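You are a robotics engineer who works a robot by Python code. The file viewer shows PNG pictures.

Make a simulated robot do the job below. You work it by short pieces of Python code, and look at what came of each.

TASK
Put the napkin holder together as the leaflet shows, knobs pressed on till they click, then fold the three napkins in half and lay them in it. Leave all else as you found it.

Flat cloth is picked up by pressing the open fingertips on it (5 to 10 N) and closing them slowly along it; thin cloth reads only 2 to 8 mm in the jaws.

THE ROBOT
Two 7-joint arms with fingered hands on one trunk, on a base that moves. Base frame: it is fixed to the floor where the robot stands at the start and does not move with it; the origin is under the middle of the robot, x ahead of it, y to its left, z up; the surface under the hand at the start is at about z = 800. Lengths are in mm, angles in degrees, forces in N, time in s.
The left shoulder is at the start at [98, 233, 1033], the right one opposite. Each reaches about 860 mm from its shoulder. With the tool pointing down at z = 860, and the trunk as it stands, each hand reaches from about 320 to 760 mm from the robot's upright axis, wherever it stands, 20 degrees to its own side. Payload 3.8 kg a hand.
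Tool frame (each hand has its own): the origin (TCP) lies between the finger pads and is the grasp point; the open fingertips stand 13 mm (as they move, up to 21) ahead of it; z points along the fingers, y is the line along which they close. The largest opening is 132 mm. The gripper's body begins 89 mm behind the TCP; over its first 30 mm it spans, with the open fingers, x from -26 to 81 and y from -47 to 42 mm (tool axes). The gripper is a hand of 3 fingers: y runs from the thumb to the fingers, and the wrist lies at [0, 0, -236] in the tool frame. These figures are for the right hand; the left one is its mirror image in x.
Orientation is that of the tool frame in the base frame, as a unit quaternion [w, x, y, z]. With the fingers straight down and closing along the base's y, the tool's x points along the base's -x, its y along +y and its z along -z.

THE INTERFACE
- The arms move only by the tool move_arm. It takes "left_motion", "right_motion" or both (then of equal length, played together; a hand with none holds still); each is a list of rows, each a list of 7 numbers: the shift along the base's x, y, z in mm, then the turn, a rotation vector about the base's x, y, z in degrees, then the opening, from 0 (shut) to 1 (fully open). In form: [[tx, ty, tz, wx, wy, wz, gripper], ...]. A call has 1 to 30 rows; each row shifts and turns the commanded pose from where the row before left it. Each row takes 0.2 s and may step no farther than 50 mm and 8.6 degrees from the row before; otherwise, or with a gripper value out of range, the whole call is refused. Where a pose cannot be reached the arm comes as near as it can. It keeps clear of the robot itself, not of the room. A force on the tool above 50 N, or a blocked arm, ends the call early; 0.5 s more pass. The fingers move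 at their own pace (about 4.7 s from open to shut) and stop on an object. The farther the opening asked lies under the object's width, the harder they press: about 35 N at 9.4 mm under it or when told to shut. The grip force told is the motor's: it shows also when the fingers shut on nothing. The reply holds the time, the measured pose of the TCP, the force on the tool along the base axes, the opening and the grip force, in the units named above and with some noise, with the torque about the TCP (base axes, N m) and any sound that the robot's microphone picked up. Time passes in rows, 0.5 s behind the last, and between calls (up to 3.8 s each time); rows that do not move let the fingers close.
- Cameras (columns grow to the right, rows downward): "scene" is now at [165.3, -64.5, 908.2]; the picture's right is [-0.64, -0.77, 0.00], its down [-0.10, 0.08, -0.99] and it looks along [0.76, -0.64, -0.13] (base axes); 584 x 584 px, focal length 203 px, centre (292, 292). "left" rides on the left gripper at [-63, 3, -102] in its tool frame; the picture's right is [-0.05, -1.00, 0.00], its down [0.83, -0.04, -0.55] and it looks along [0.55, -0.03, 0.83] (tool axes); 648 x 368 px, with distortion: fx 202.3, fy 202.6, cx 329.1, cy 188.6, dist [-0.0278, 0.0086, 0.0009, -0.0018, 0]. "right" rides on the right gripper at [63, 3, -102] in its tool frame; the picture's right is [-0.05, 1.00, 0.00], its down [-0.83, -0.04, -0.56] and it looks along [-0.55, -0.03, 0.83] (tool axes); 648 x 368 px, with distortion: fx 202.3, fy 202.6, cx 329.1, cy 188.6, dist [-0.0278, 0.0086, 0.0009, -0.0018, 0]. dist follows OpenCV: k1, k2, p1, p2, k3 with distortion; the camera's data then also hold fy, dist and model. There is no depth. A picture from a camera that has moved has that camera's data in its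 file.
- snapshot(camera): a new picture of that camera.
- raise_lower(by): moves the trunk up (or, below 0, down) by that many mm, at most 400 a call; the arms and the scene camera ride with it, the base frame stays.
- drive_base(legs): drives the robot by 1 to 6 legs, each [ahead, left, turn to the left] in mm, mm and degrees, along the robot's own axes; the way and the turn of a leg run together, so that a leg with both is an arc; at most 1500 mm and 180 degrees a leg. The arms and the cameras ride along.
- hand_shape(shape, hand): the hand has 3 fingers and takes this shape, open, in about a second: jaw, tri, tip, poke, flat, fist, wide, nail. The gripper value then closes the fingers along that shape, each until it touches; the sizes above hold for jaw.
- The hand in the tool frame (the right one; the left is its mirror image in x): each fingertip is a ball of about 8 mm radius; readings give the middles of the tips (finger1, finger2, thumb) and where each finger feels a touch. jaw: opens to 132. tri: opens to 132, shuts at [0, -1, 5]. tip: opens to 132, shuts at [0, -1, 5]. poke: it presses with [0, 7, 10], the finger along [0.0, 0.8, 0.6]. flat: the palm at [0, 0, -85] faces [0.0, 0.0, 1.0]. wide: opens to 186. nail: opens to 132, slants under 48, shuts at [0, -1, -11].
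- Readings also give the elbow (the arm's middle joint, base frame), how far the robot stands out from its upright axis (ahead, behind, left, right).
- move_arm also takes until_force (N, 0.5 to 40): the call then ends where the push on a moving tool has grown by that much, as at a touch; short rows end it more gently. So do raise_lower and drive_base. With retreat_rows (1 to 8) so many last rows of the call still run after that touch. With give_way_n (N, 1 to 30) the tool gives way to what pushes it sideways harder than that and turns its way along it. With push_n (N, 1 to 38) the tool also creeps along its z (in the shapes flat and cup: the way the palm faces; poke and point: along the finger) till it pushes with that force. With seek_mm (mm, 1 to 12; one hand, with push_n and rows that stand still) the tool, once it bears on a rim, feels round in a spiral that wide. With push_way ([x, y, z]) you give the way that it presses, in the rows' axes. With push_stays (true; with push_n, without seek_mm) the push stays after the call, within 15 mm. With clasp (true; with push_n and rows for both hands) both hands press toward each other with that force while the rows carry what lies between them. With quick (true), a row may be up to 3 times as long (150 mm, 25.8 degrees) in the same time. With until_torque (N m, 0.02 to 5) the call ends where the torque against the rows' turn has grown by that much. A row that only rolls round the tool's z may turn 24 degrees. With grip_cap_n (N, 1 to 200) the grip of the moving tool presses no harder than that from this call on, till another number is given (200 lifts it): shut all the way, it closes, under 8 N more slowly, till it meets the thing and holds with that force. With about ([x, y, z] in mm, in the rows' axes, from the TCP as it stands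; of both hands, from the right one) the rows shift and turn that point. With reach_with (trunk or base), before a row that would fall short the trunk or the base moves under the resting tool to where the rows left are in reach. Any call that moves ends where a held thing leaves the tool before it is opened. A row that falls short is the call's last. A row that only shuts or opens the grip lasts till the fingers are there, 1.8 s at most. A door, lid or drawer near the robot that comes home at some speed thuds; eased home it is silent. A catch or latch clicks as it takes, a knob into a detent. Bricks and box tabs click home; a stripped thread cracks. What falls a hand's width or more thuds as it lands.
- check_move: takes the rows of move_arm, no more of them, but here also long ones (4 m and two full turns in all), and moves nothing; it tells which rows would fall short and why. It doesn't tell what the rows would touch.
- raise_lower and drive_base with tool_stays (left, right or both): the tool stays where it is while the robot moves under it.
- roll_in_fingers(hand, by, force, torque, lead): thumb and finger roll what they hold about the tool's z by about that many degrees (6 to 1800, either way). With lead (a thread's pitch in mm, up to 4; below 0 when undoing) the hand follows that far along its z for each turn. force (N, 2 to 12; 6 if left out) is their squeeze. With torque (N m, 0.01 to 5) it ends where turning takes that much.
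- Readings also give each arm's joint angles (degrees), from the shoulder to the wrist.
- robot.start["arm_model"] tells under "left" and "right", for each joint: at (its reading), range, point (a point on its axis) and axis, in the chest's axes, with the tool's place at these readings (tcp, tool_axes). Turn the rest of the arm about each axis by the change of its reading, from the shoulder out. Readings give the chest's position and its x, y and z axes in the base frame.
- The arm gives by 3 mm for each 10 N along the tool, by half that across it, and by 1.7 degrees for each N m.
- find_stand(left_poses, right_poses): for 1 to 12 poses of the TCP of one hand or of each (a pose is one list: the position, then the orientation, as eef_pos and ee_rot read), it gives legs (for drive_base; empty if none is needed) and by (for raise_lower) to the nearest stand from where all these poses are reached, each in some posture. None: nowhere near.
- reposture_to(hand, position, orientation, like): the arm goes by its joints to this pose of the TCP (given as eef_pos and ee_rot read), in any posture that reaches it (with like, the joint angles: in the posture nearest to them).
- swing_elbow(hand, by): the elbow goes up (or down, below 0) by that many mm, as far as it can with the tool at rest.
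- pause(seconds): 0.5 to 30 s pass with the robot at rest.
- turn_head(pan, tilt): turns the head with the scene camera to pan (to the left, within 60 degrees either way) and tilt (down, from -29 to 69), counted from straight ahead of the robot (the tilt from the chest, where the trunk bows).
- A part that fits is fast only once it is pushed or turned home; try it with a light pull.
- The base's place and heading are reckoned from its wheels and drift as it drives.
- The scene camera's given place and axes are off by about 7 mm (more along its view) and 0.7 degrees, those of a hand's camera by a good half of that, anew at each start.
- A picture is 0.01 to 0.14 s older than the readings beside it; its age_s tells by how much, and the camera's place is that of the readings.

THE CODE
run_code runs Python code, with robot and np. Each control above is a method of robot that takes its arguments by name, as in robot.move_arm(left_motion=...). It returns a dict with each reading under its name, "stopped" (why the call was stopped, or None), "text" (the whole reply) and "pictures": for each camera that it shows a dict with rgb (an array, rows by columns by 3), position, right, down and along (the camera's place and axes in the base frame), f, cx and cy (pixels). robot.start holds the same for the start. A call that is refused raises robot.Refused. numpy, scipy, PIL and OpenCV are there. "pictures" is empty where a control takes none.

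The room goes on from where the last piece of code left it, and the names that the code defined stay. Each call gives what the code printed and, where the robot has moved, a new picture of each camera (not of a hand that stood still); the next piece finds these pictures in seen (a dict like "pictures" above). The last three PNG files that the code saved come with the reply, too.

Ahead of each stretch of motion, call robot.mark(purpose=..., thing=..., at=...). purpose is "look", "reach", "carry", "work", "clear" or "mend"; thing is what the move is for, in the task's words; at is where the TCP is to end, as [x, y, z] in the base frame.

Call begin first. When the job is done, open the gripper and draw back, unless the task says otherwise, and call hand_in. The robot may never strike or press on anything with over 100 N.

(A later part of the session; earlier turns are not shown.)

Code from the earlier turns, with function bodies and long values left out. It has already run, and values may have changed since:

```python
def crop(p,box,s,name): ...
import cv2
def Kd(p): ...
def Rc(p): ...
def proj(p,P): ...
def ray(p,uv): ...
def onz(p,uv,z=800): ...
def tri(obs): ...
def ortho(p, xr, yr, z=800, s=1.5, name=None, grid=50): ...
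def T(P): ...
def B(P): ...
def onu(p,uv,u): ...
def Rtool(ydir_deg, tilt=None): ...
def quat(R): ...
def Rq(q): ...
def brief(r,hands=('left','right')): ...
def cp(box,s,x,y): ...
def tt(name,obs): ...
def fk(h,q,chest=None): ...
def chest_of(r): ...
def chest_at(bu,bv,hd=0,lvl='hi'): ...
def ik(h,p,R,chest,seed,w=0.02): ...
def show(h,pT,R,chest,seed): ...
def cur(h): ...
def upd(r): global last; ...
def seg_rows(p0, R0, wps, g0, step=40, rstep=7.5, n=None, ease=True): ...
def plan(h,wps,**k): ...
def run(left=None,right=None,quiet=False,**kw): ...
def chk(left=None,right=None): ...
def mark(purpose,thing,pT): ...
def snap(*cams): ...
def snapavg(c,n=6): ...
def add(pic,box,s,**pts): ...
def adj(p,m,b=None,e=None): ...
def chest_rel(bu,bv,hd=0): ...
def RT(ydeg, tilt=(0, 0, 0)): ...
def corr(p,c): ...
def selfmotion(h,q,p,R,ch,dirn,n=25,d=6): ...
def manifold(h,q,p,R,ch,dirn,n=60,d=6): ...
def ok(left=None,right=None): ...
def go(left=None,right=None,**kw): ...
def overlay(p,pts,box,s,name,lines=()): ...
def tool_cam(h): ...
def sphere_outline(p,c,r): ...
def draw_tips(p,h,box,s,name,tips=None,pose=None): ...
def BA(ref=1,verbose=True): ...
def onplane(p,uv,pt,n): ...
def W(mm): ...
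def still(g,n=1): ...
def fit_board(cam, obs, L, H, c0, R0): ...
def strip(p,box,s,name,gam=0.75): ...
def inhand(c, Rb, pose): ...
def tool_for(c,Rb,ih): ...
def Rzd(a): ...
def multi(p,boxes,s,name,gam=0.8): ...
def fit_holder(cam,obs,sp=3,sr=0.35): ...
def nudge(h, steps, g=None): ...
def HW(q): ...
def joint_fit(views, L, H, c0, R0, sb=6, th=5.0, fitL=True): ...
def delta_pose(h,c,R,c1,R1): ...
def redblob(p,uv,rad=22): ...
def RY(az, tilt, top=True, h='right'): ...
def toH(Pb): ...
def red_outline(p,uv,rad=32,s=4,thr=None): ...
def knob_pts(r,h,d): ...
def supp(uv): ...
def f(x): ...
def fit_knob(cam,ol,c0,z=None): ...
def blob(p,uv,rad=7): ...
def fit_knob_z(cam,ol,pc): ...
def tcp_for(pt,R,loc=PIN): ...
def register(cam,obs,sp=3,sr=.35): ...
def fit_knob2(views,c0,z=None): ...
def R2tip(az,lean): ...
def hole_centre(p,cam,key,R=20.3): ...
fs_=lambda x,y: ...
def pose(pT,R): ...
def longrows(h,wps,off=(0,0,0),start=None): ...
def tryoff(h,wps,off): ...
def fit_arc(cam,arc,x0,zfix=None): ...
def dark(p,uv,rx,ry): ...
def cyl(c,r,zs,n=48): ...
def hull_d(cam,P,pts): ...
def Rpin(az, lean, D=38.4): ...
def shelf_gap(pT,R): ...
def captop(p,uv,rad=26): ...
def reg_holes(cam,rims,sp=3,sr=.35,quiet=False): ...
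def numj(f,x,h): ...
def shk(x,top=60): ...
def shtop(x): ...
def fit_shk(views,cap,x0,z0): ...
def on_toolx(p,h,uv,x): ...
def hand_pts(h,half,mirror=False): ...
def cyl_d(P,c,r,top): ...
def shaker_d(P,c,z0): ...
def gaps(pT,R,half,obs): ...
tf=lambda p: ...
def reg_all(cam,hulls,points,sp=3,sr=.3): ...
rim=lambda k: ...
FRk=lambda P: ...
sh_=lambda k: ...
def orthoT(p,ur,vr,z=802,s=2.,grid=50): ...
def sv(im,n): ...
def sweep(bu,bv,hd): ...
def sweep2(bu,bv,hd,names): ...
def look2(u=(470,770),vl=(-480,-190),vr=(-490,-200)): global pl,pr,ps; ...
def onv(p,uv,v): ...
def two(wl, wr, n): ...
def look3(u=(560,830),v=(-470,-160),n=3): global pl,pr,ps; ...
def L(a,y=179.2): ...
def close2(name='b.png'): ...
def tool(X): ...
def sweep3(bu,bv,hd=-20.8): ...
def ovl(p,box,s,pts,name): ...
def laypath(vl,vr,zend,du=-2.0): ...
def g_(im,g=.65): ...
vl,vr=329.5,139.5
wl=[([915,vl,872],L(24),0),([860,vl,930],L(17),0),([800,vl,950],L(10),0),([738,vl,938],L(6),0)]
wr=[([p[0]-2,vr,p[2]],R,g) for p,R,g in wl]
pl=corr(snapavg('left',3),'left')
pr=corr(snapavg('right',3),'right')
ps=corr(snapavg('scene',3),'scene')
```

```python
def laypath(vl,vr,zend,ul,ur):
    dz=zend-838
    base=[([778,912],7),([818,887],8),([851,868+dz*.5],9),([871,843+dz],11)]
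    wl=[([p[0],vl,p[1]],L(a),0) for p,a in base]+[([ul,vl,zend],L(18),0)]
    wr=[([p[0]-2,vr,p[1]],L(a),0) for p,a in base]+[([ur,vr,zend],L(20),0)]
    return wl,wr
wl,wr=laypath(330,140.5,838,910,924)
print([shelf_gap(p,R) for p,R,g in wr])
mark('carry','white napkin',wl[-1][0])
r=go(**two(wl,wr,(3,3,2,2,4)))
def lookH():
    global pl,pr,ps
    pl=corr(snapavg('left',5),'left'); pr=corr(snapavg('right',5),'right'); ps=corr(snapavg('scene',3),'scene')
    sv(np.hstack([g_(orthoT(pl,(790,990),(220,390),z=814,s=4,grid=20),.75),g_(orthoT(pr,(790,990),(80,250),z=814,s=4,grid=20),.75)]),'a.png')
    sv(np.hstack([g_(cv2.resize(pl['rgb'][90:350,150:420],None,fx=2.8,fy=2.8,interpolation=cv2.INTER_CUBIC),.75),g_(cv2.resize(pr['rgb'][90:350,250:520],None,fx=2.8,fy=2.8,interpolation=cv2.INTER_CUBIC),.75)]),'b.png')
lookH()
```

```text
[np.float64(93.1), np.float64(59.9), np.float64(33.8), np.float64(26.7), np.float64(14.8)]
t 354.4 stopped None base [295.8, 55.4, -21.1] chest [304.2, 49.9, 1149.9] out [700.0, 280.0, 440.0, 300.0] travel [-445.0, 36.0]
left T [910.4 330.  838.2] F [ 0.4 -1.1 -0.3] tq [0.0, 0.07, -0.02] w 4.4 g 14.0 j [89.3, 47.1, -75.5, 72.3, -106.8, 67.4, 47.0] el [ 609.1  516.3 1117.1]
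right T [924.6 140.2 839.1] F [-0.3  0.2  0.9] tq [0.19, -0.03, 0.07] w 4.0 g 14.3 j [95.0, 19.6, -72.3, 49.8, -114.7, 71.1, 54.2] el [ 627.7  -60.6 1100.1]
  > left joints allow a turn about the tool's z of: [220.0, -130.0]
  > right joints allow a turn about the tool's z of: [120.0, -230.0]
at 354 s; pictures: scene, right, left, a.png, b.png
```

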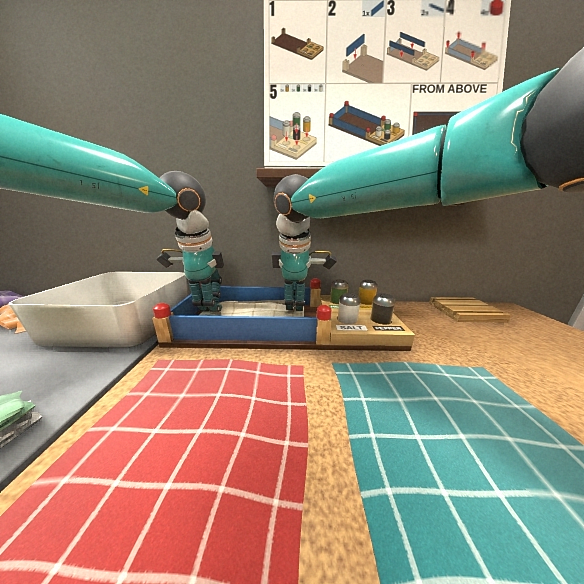

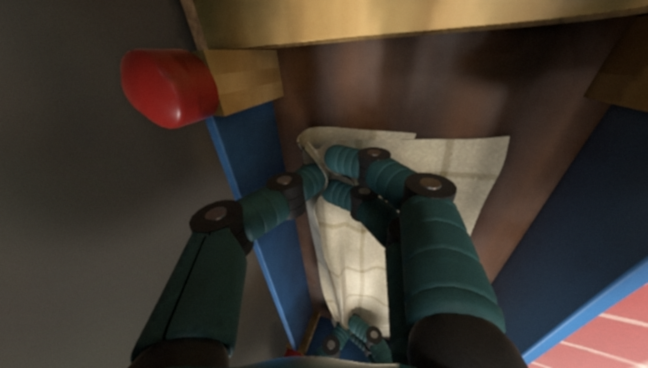

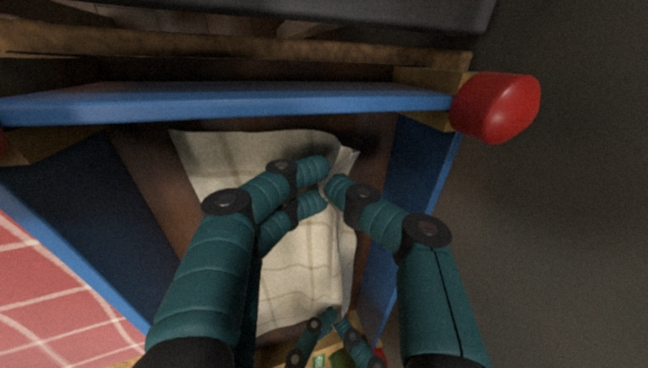

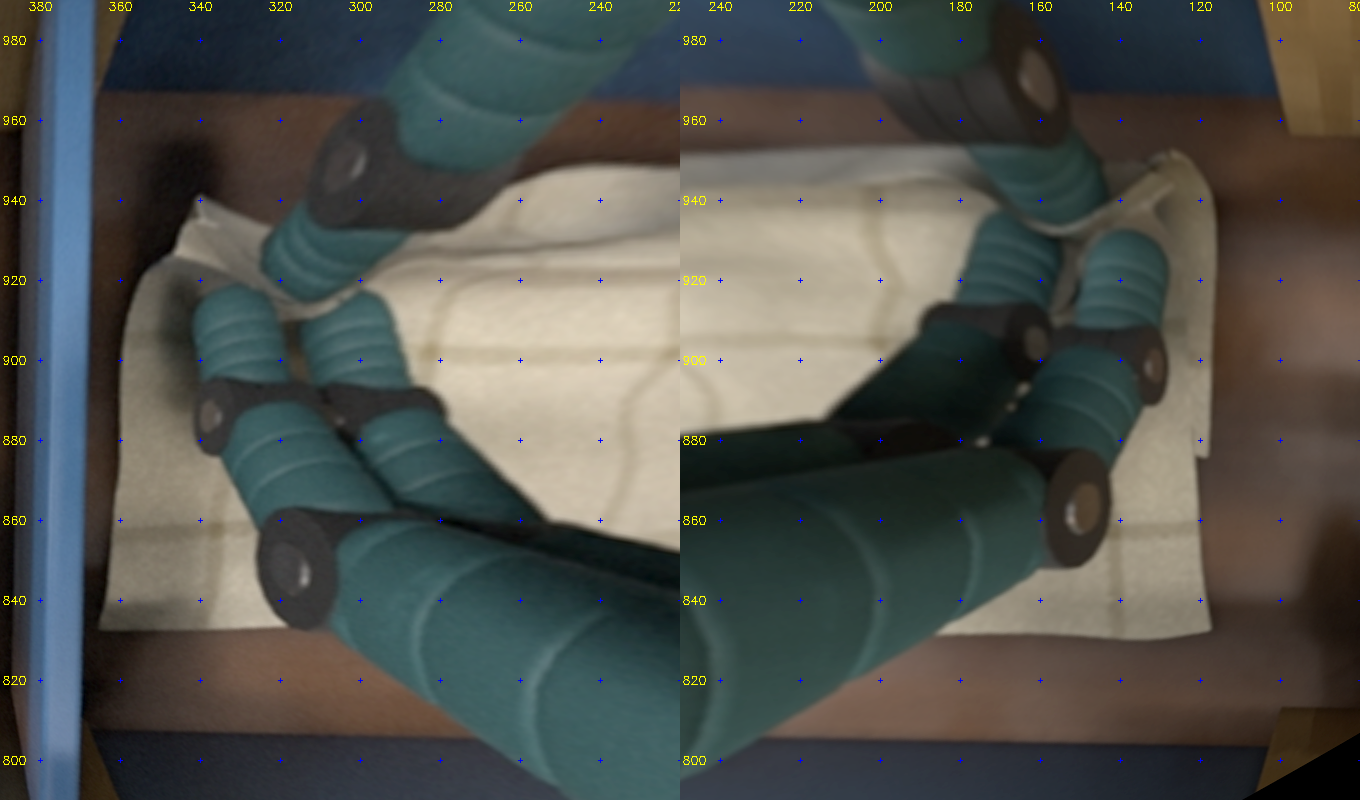

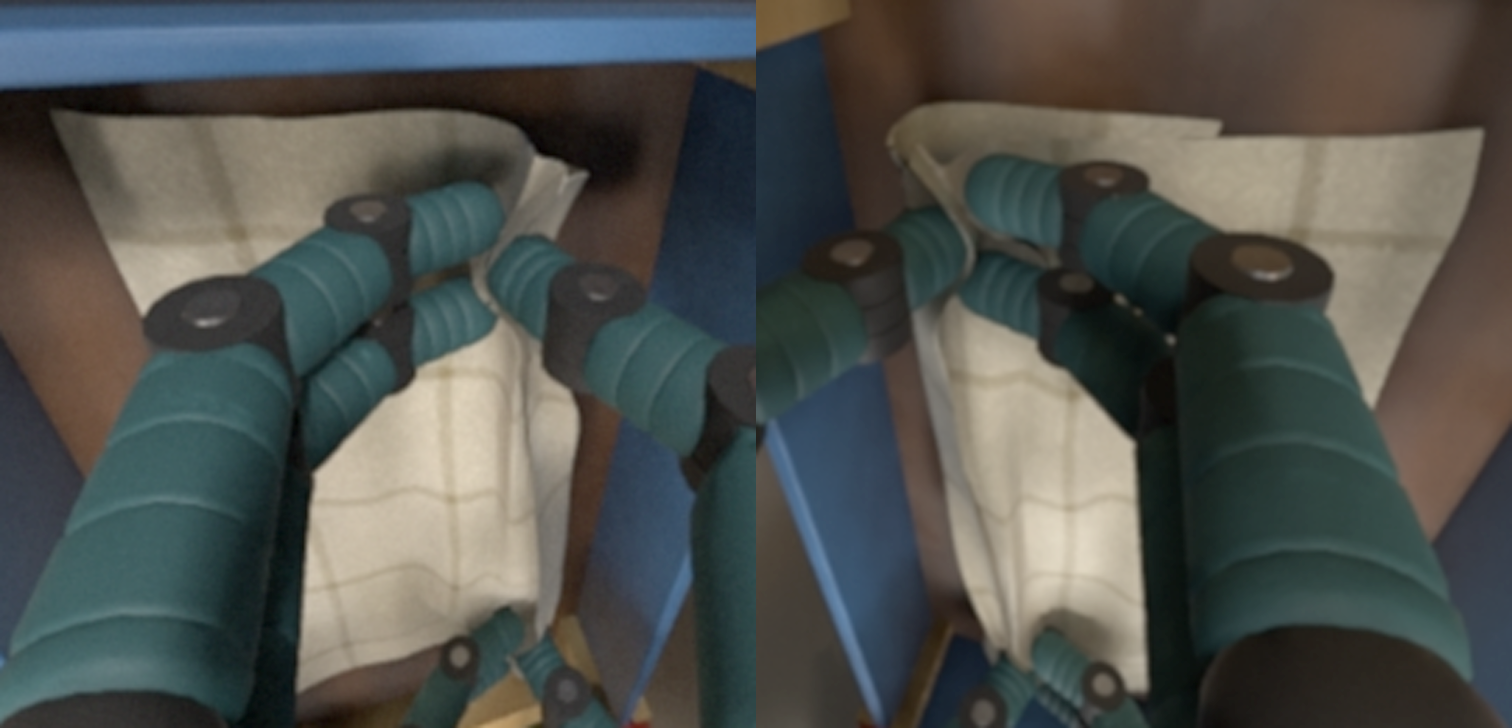

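```python
vl,vr=330,140.5
wl=[([930,vl,868],L(22),0),([956,vl,910],L(25),0)]
wr=[([938,vr,872],L(32),0),([957,vr,919],L(41),0)]
wl2=[([935,vl,894],L(22),0),([906,vl,869],L(17),0),([880,vl,843],L(10),0),([868,vl,835],L(6),0)]
wr2=[([934,vr,901],L(35),0),([902,vr,873],L(24),0),([874,vr,845],L(12),0),([861,vr,835],L(6),0)]
print([shelf_gap(p,R) for p,R,g in wr+wr2])
chk(**two(wl+wl2,wr+wr2,(3,3,2,3,3,2)))
mark('mend','white napkin',wl[-1][0])
r=go(**two(wl,wr,(3,3)))
lookH()
```

```text
[np.float64(37.3), np.float64(25.4), np.float64(35.3), np.float64(38.5), np.float64(25.7), np.float64(13.8)]
every row is in reach
left fingertips at the last pose, as now bent (base frame): [[926.0, 20.0, 830.0], [918.0, -3.0, 831.0], [933.0, 4.0, 833.0]]
right fingertips at the last pose, as now bent (base frame): [[842.0, -177.0, 831.0], [854.0, -156.0, 831.0], [861.0, -172.0, 834.0]]
t 356.1 stopped None base [295.8, 55.4, -21.1] chest [304.3, 50.0, 1149.8] out [730.0, 280.0, 430.0, 320.0] travel [-445.0, 36.0]
left T [955.7 329.6 909.9] F [ 0.1 -0.6 -0.5] tq [-0.01, 0.01, -0.01] w 4.4 g 14.1 j [94.7, 47.1, -73.3, 68.5, -108.1, 67.7, 44.8] el [ 615.5  506.9 1146. ]
right T [957.2 141.2 919.5] F [-0.1 -1.2  1.4] tq [0.28, 0.06, 0.22] w 4.0 g 14.4 j [97.8, 28.0, -75.5, 69.0, -132.3, 67.6, 72.1] el [ 632.2 -101.6 1127.1]
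  > left joints allow a turn about the tool's z of: [220.0, -130.0]
  > right joints allow a turn about the tool's z of: [120.0, -260.0]
at 357 s; pictures: scene, right, left, a.png, b.png
```

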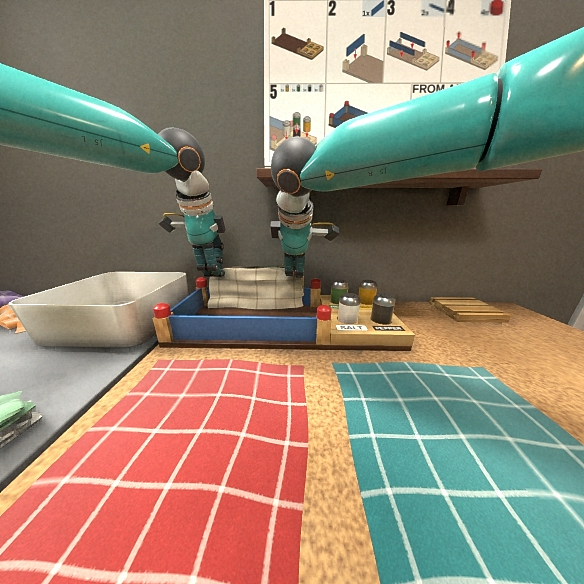

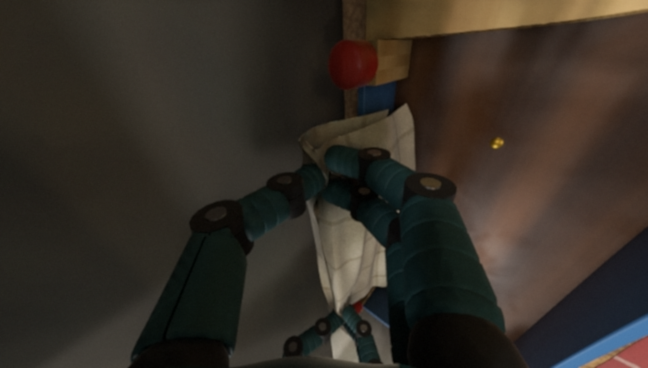

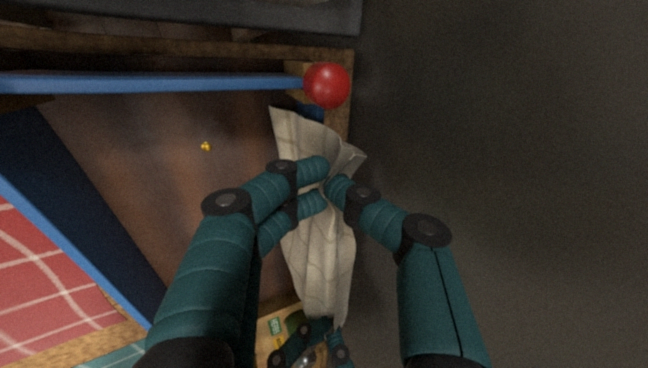

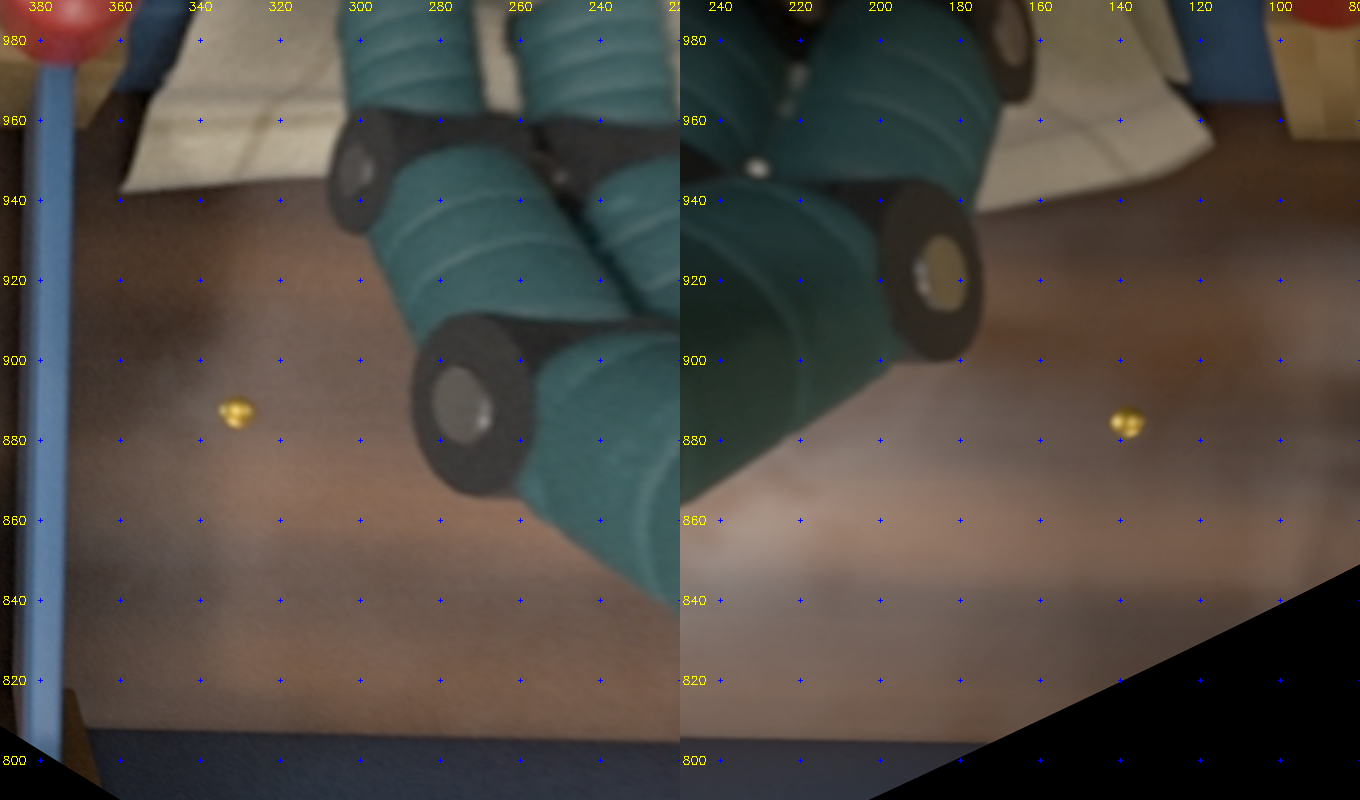

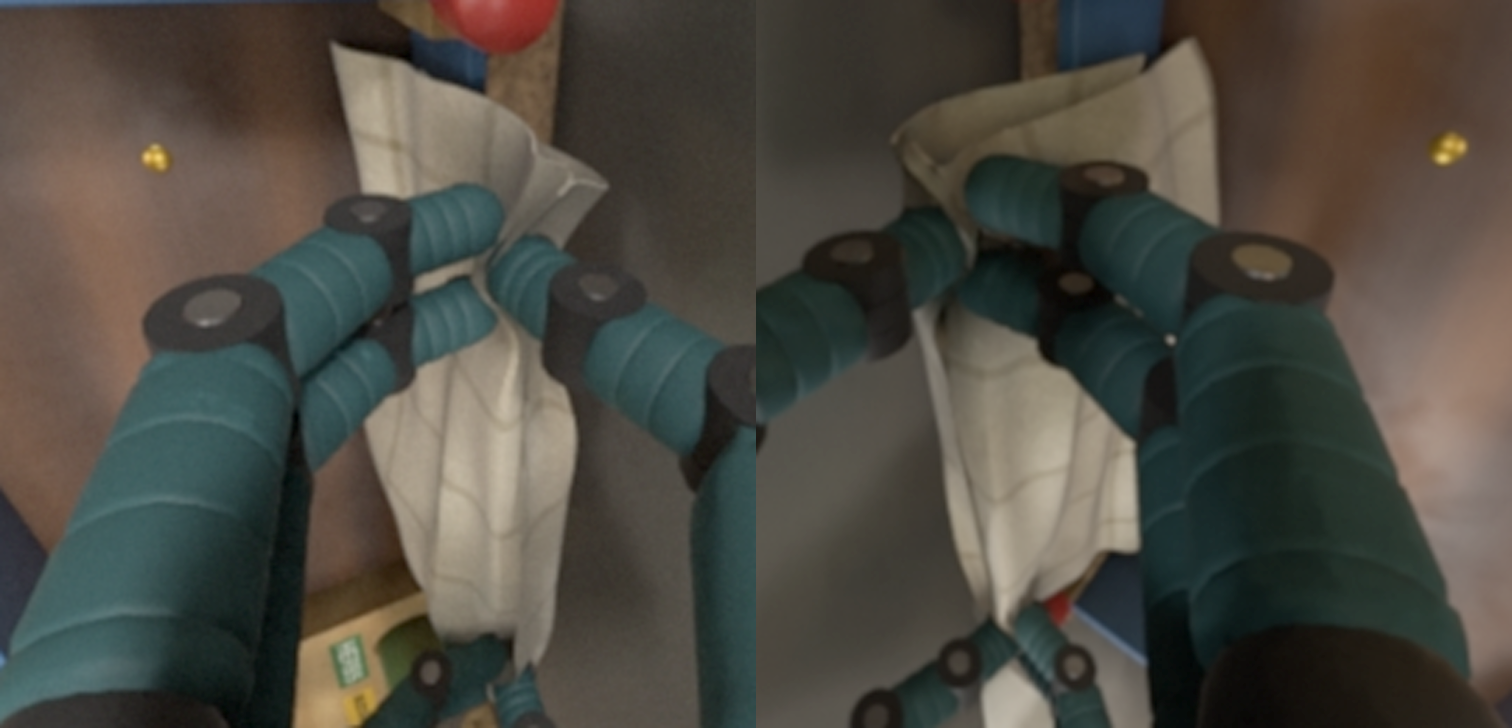

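```python
vl,vr=330,140.5
wl=[([966,vl,957],L(35),0),([964,vl,950],L(34),0),([946,vl,916],L(28),0),([917,vl,876],L(19),0),([892,vl,846],L(11),0),([868,vl,835],L(6),0)]
wr=[([963,vr,969],L(55),0),([962,vr,962],L(54),0),([944,vr,924],L(43),0),([914,vr,880],L(28),0),([887,vr,848],L(16),0),([861,vr,835],L(6),0)]
print([shelf_gap(p,R) for p,R,g in wr])
m=two(wl,wr,(3,2,2,3,2,3)); chk(**m)
mark('carry','white napkin',wl[-1][0])
r=go(**m)
lookH()
```

```text
[np.float64(22.9), np.float64(26.7), np.float64(37.8), np.float64(39.2), np.float64(29.4), np.float64(13.8)]
every row is in reach
left fingertips at the last pose, as now bent (base frame): [[927.0, 20.0, 830.0], [918.0, -2.0, 831.0], [934.0, 4.0, 834.0]]
right fingertips at the last pose, as now bent (base frame): [[842.0, -178.0, 830.0], [853.0, -157.0, 830.0], [861.0, -173.0, 833.0]]
t 360.7 stopped None base [295.8, 55.4, -21.1] chest [304.4, 49.8, 1149.4] out [660.0, 280.0, 440.0, 310.0] travel [-445.0, 36.0]
left T [867.6 330.1 834.9] F [-0.1 -1.8  0.1] tq [-0.01, 0.02, -0.01] w 4.4 g 14.3 j [90.1, 46.9, -75.2, 71.5, -97.5, 76.0, 43.5] el [ 611.   513.8 1119.9]
right T [859.9 140.1 834.2] F [0.2 1.2 0.6] tq [0.12, -0.01, 0.01] w 4.0 g 14.3 j [94.1, 21.7, -69.9, 55.0, -105.1, 81.9, 53.3] el [ 628.4  -74.1 1096.9]
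  > left joints allow a turn about the tool's z of: [210.0, -130.0]
  > right joints allow a turn about the tool's z of: [120.0, -220.0]
at 361 s; pictures: scene, right, left, a.png, b.png
```

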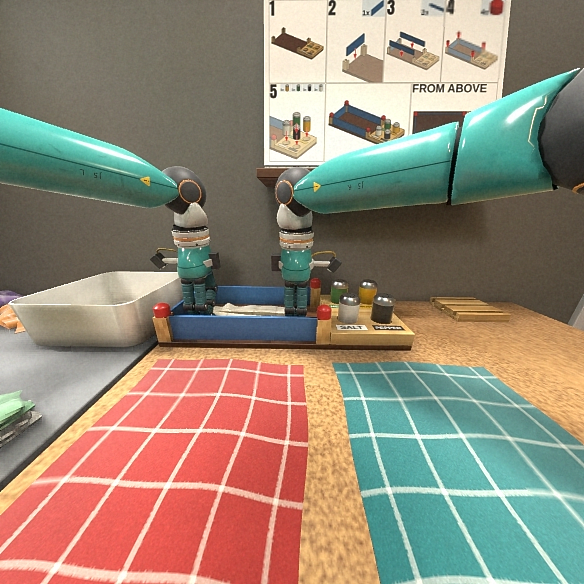

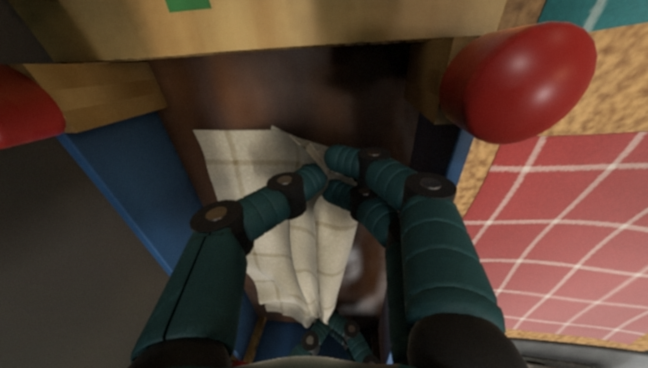

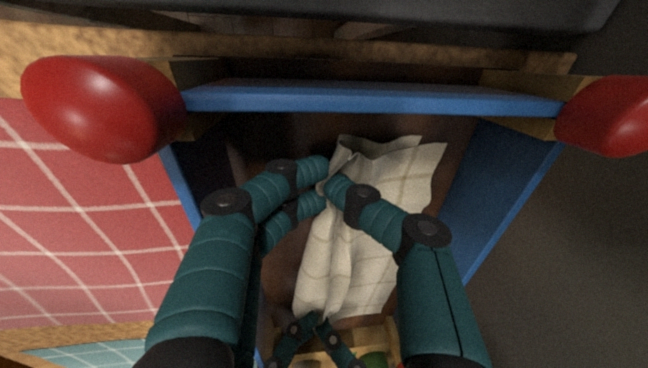

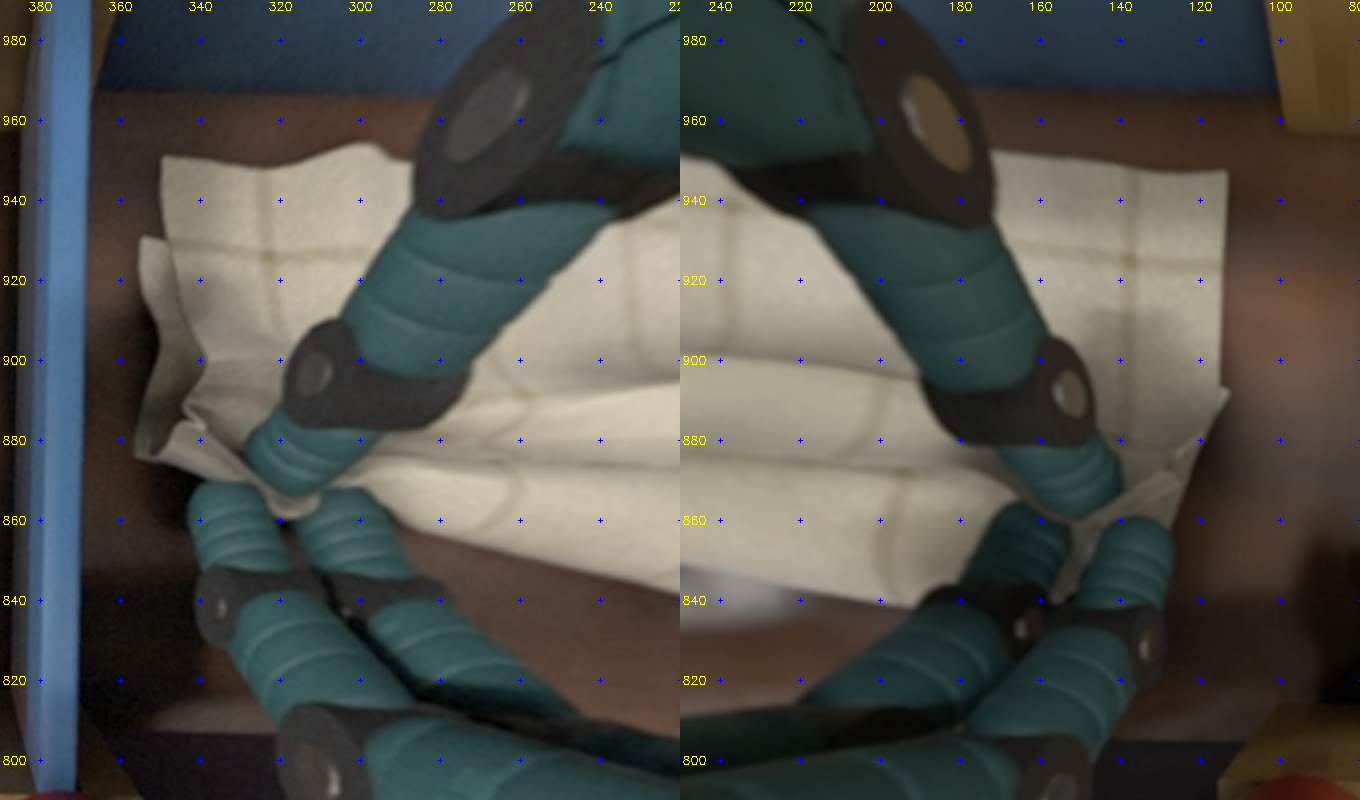

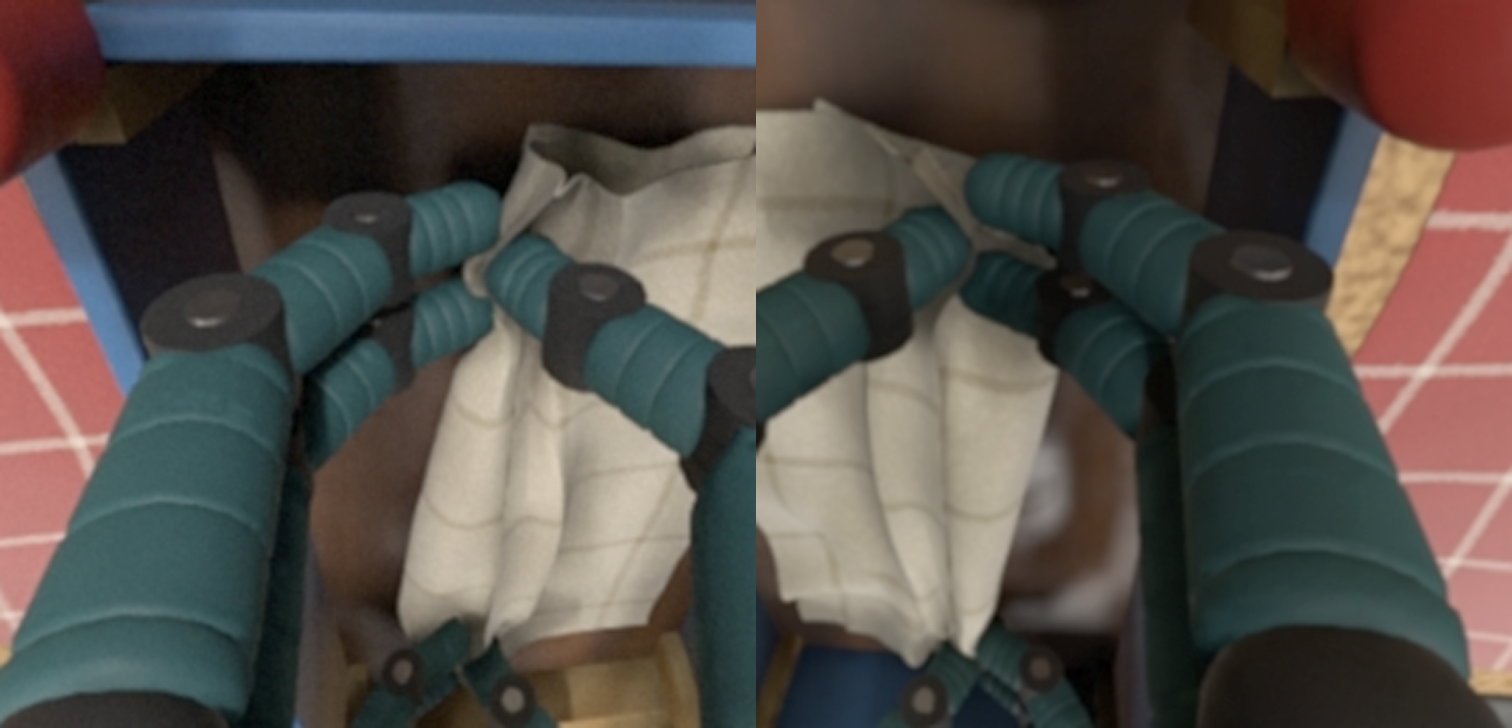

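```python
wl=[([870,vl,837],L(6),W(18)),([872,vl,850],L(8),W(30)),([868,vl+2,890],L(12),W(44))]
wr=[([864,vr,837],L(7),W(18)),([866,vr,850],L(10),W(30)),([862,vr+2,890],L(16),W(44))]
print([shelf_gap(p,R) for p,R,g in wr])
mark('clear','white napkin',wl[-1][0])
m=two(wl,wr,(3,2,3)); r=go(**m)
lookH()
```

```text
[np.float64(14.9), np.float64(24.1), np.float64(41.8)]
t 362.8 stopped None base [295.8, 55.4, -21.1] chest [304.5, 49.9, 1149.3] out [670.0, 280.0, 460.0, 320.0] travel [-445.0, 36.0]
left T [869.3 332.6 890.1] F [0.2 0.1 0. ] tq [0.01, 0.05, 0.0] w 44.5 g 0.0 j [93.1, 52.7, -73.6, 81.2, -99.7, 76.9, 48.9] el [ 602.3  537.3 1147.9]
right T [862.9 142.2 890.4] F [-0.1 -1.2  0.7] tq [0.19, -0.05, 0.05] w 43.5 g 0.0 j [96.9, 28.4, -70.5, 71.5, -111.1, 82.2, 65.0] el [ 631.7 -106.  1123.8]
  > left joints allow a turn about the tool's z of: [220.0, -120.0]
  > right joints allow a turn about the tool's z of: [110.0, -240.0]
at 363 s; pictures: scene, right, left, a.png, b.png
```

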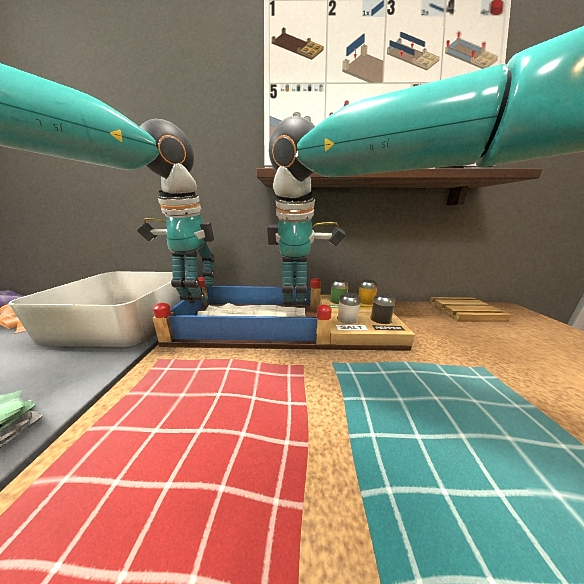

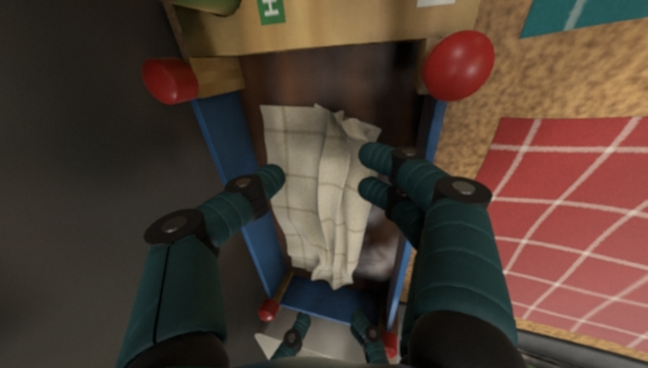

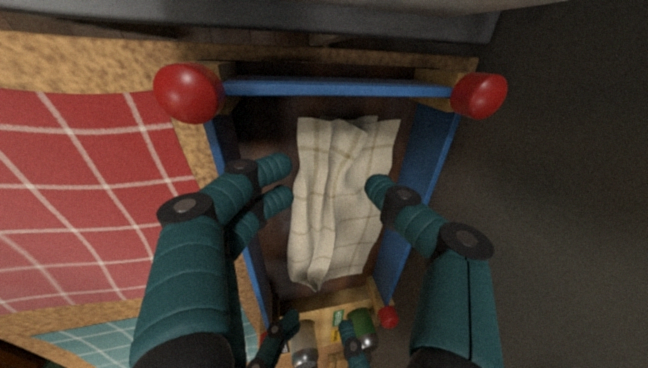

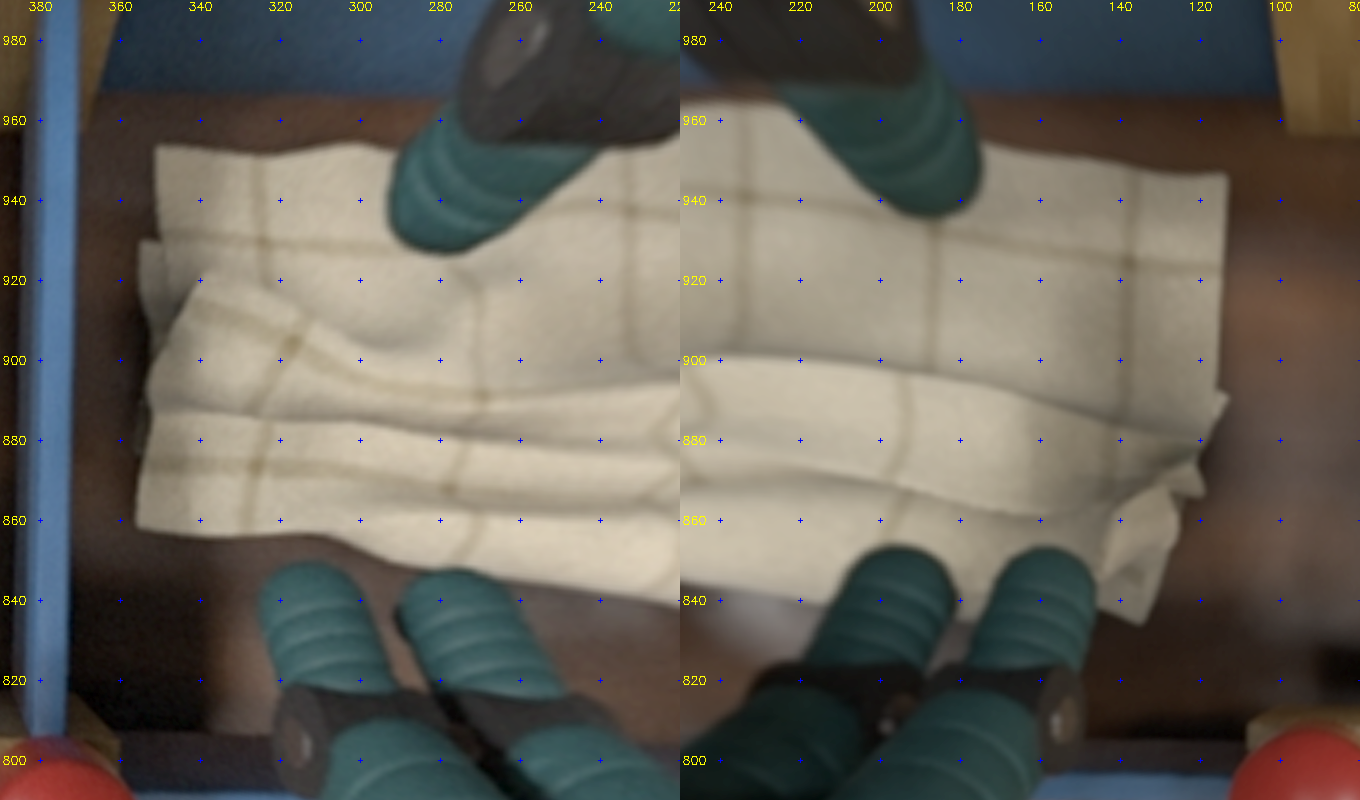

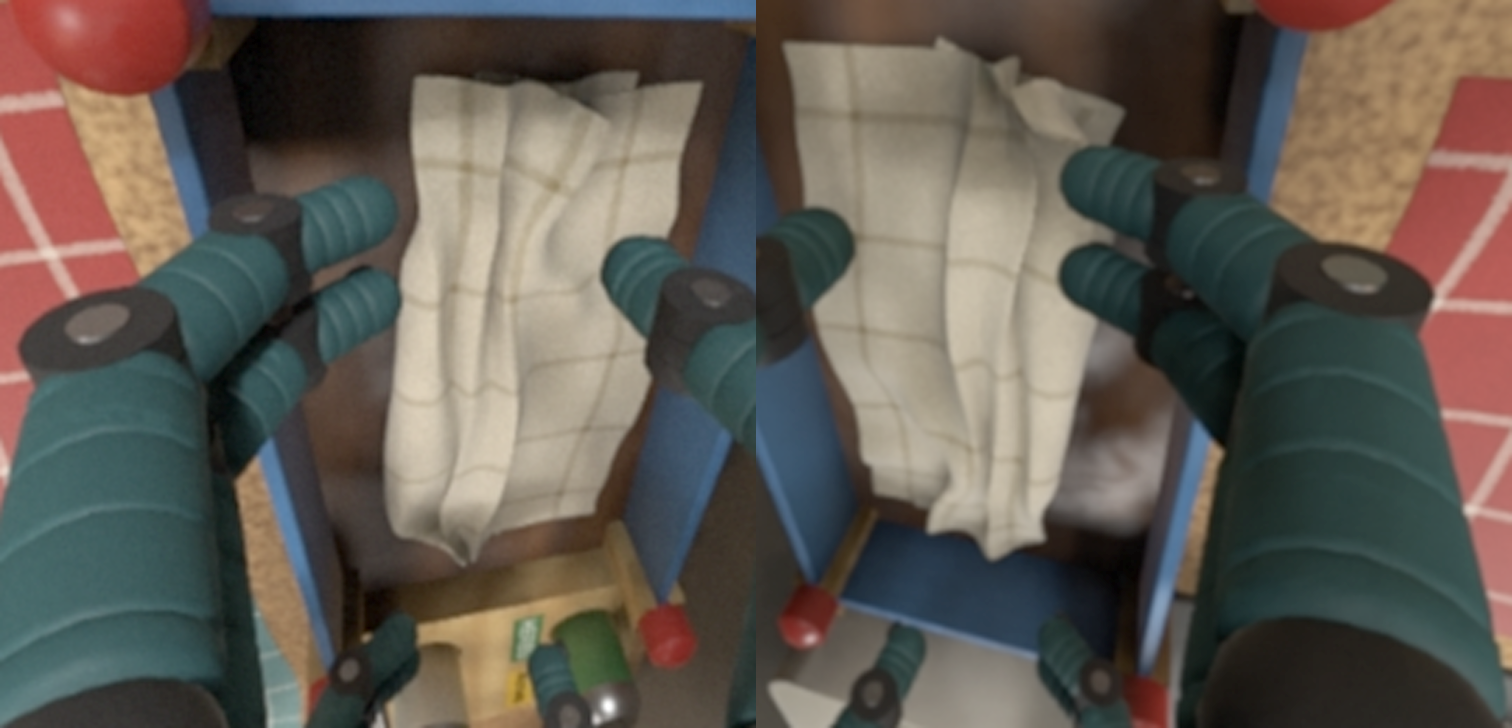

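```python
pl=corr(snapavg('left',8),'left'); pr=corr(snapavg('right',8),'right'); ps=corr(snapavg('scene',6),'scene')
print(T(pl['position']),T(pr['position']))
def enh(im):
    g=im.astype(float).mean(2); b=cv2.GaussianBlur(g,(0,0),14); e=np.clip(128+(g-b)*5,0,255)
    return np.dstack([e]*3).astype(np.uint8)//2+g_(im,.8)//2
a=orthoT(pl,(810,980),(50,420),z=814,s=3.8,grid=20); b=orthoT(pr,(810,980),(50,420),z=814,s=3.8,grid=20)
sv(np.vstack([enh(a),enh(b)]),'a.png')
strip(ps,(180,285,330,335),9,'b.png',gam=1.0)
```

```text
[847.2 400.8 987.9] [825.8  82.7 987.7]
at 363 s; pictures: a.png, b.png
```

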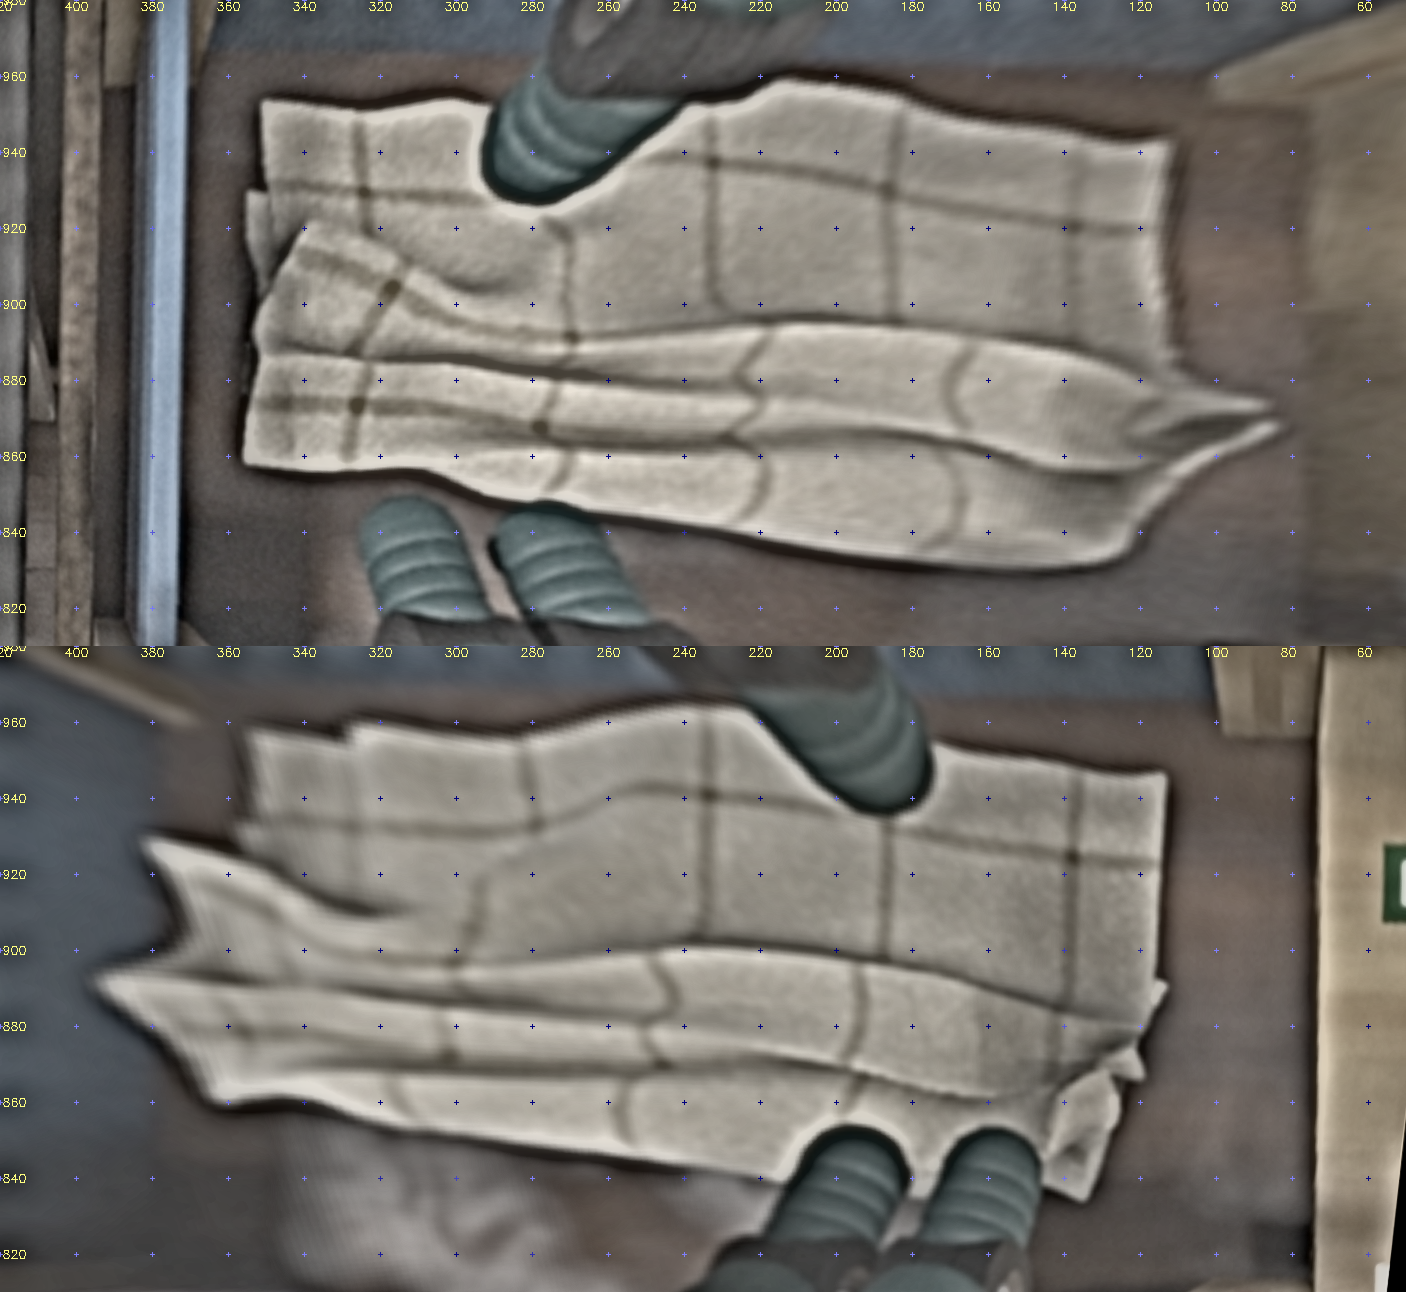

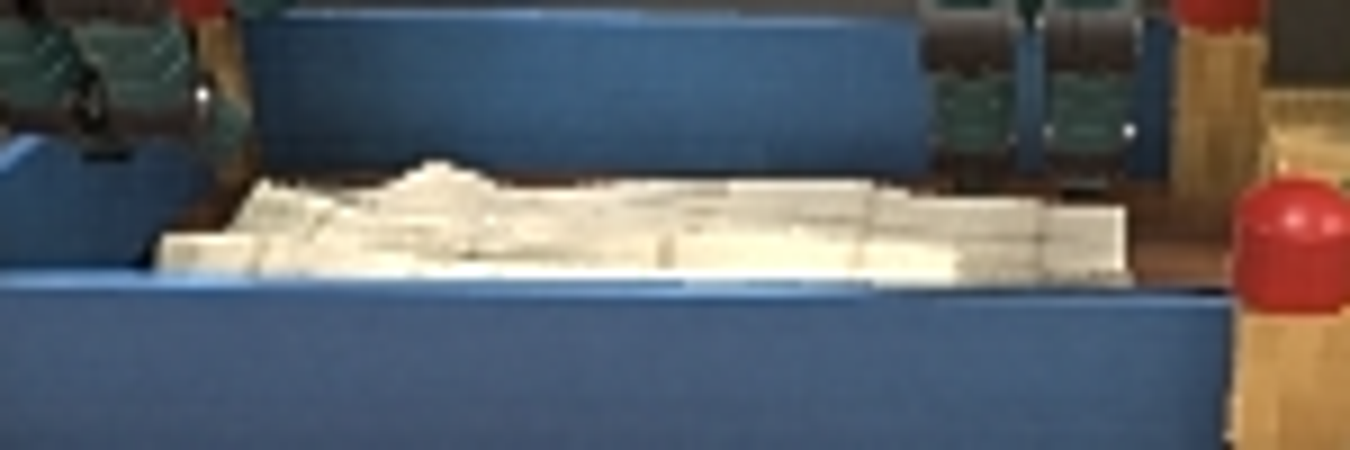

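```python
wl=[([790,338,905],L(8),W(54)),([680,347,885],L(1),W(54)),([638,349,858],L(0),W(54))]
wr=[([786,147,905],L(10),W(54)),([670,156,885],L(1),W(54)),([624,158,858],L(0),W(54))]
mark('reach','red napkin',[638,349,815])
r=go(**two(wl,wr,(3,3,3)))
pl=corr(snapavg('left',4),'left'); pr=corr(snapavg('right',4),'right'); ps=corr(snapavg('scene',3),'scene')
sv(np.hstack([orthoT(pl,(480,780),(240,400),s=3.6,grid=20),orthoT(pr,(480,780),(105,265),s=3.6,grid=20)]),'a.png')
sv(np.hstack([orthoT(pl,(480,780),(100,400),s=2.4),orthoT(pr,(480,780),(100,400),s=2.4)]),'b.png')
```

```text
t 364.9 stopped None base [295.8, 55.4, -21.1] chest [304.3, 50.1, 1149.6] out [450.0, 280.0, 540.0, 340.0] travel [-445.0, 36.0]
left T [637.5 348.9 858.2] F [ 0.5 -0.  -0.4] tq [0.06, 0.11, 0.0] w 53.8 g 0.1 j [84.0, 70.8, -74.5, 126.6, -97.3, 79.8, 74.3] el [ 536.5  624.7 1151. ]
right T [623.3 157.7 857.8] F [ 0.1  0.1 -0.1] tq [-0.01, 0.03, 0.0] w 53.0 g 0.0 j [89.0, 32.5, -71.0, 111.0, -102.1, 92.5, 96.9] el [ 621.3 -140.9 1088.2]
  > left joints allow a turn about the tool's z of: [240.0, -100.0]
  > right joints allow a turn about the tool's z of: [80.0, -270.0]
at 365 s; pictures: scene, right, left, a.png, b.png
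```

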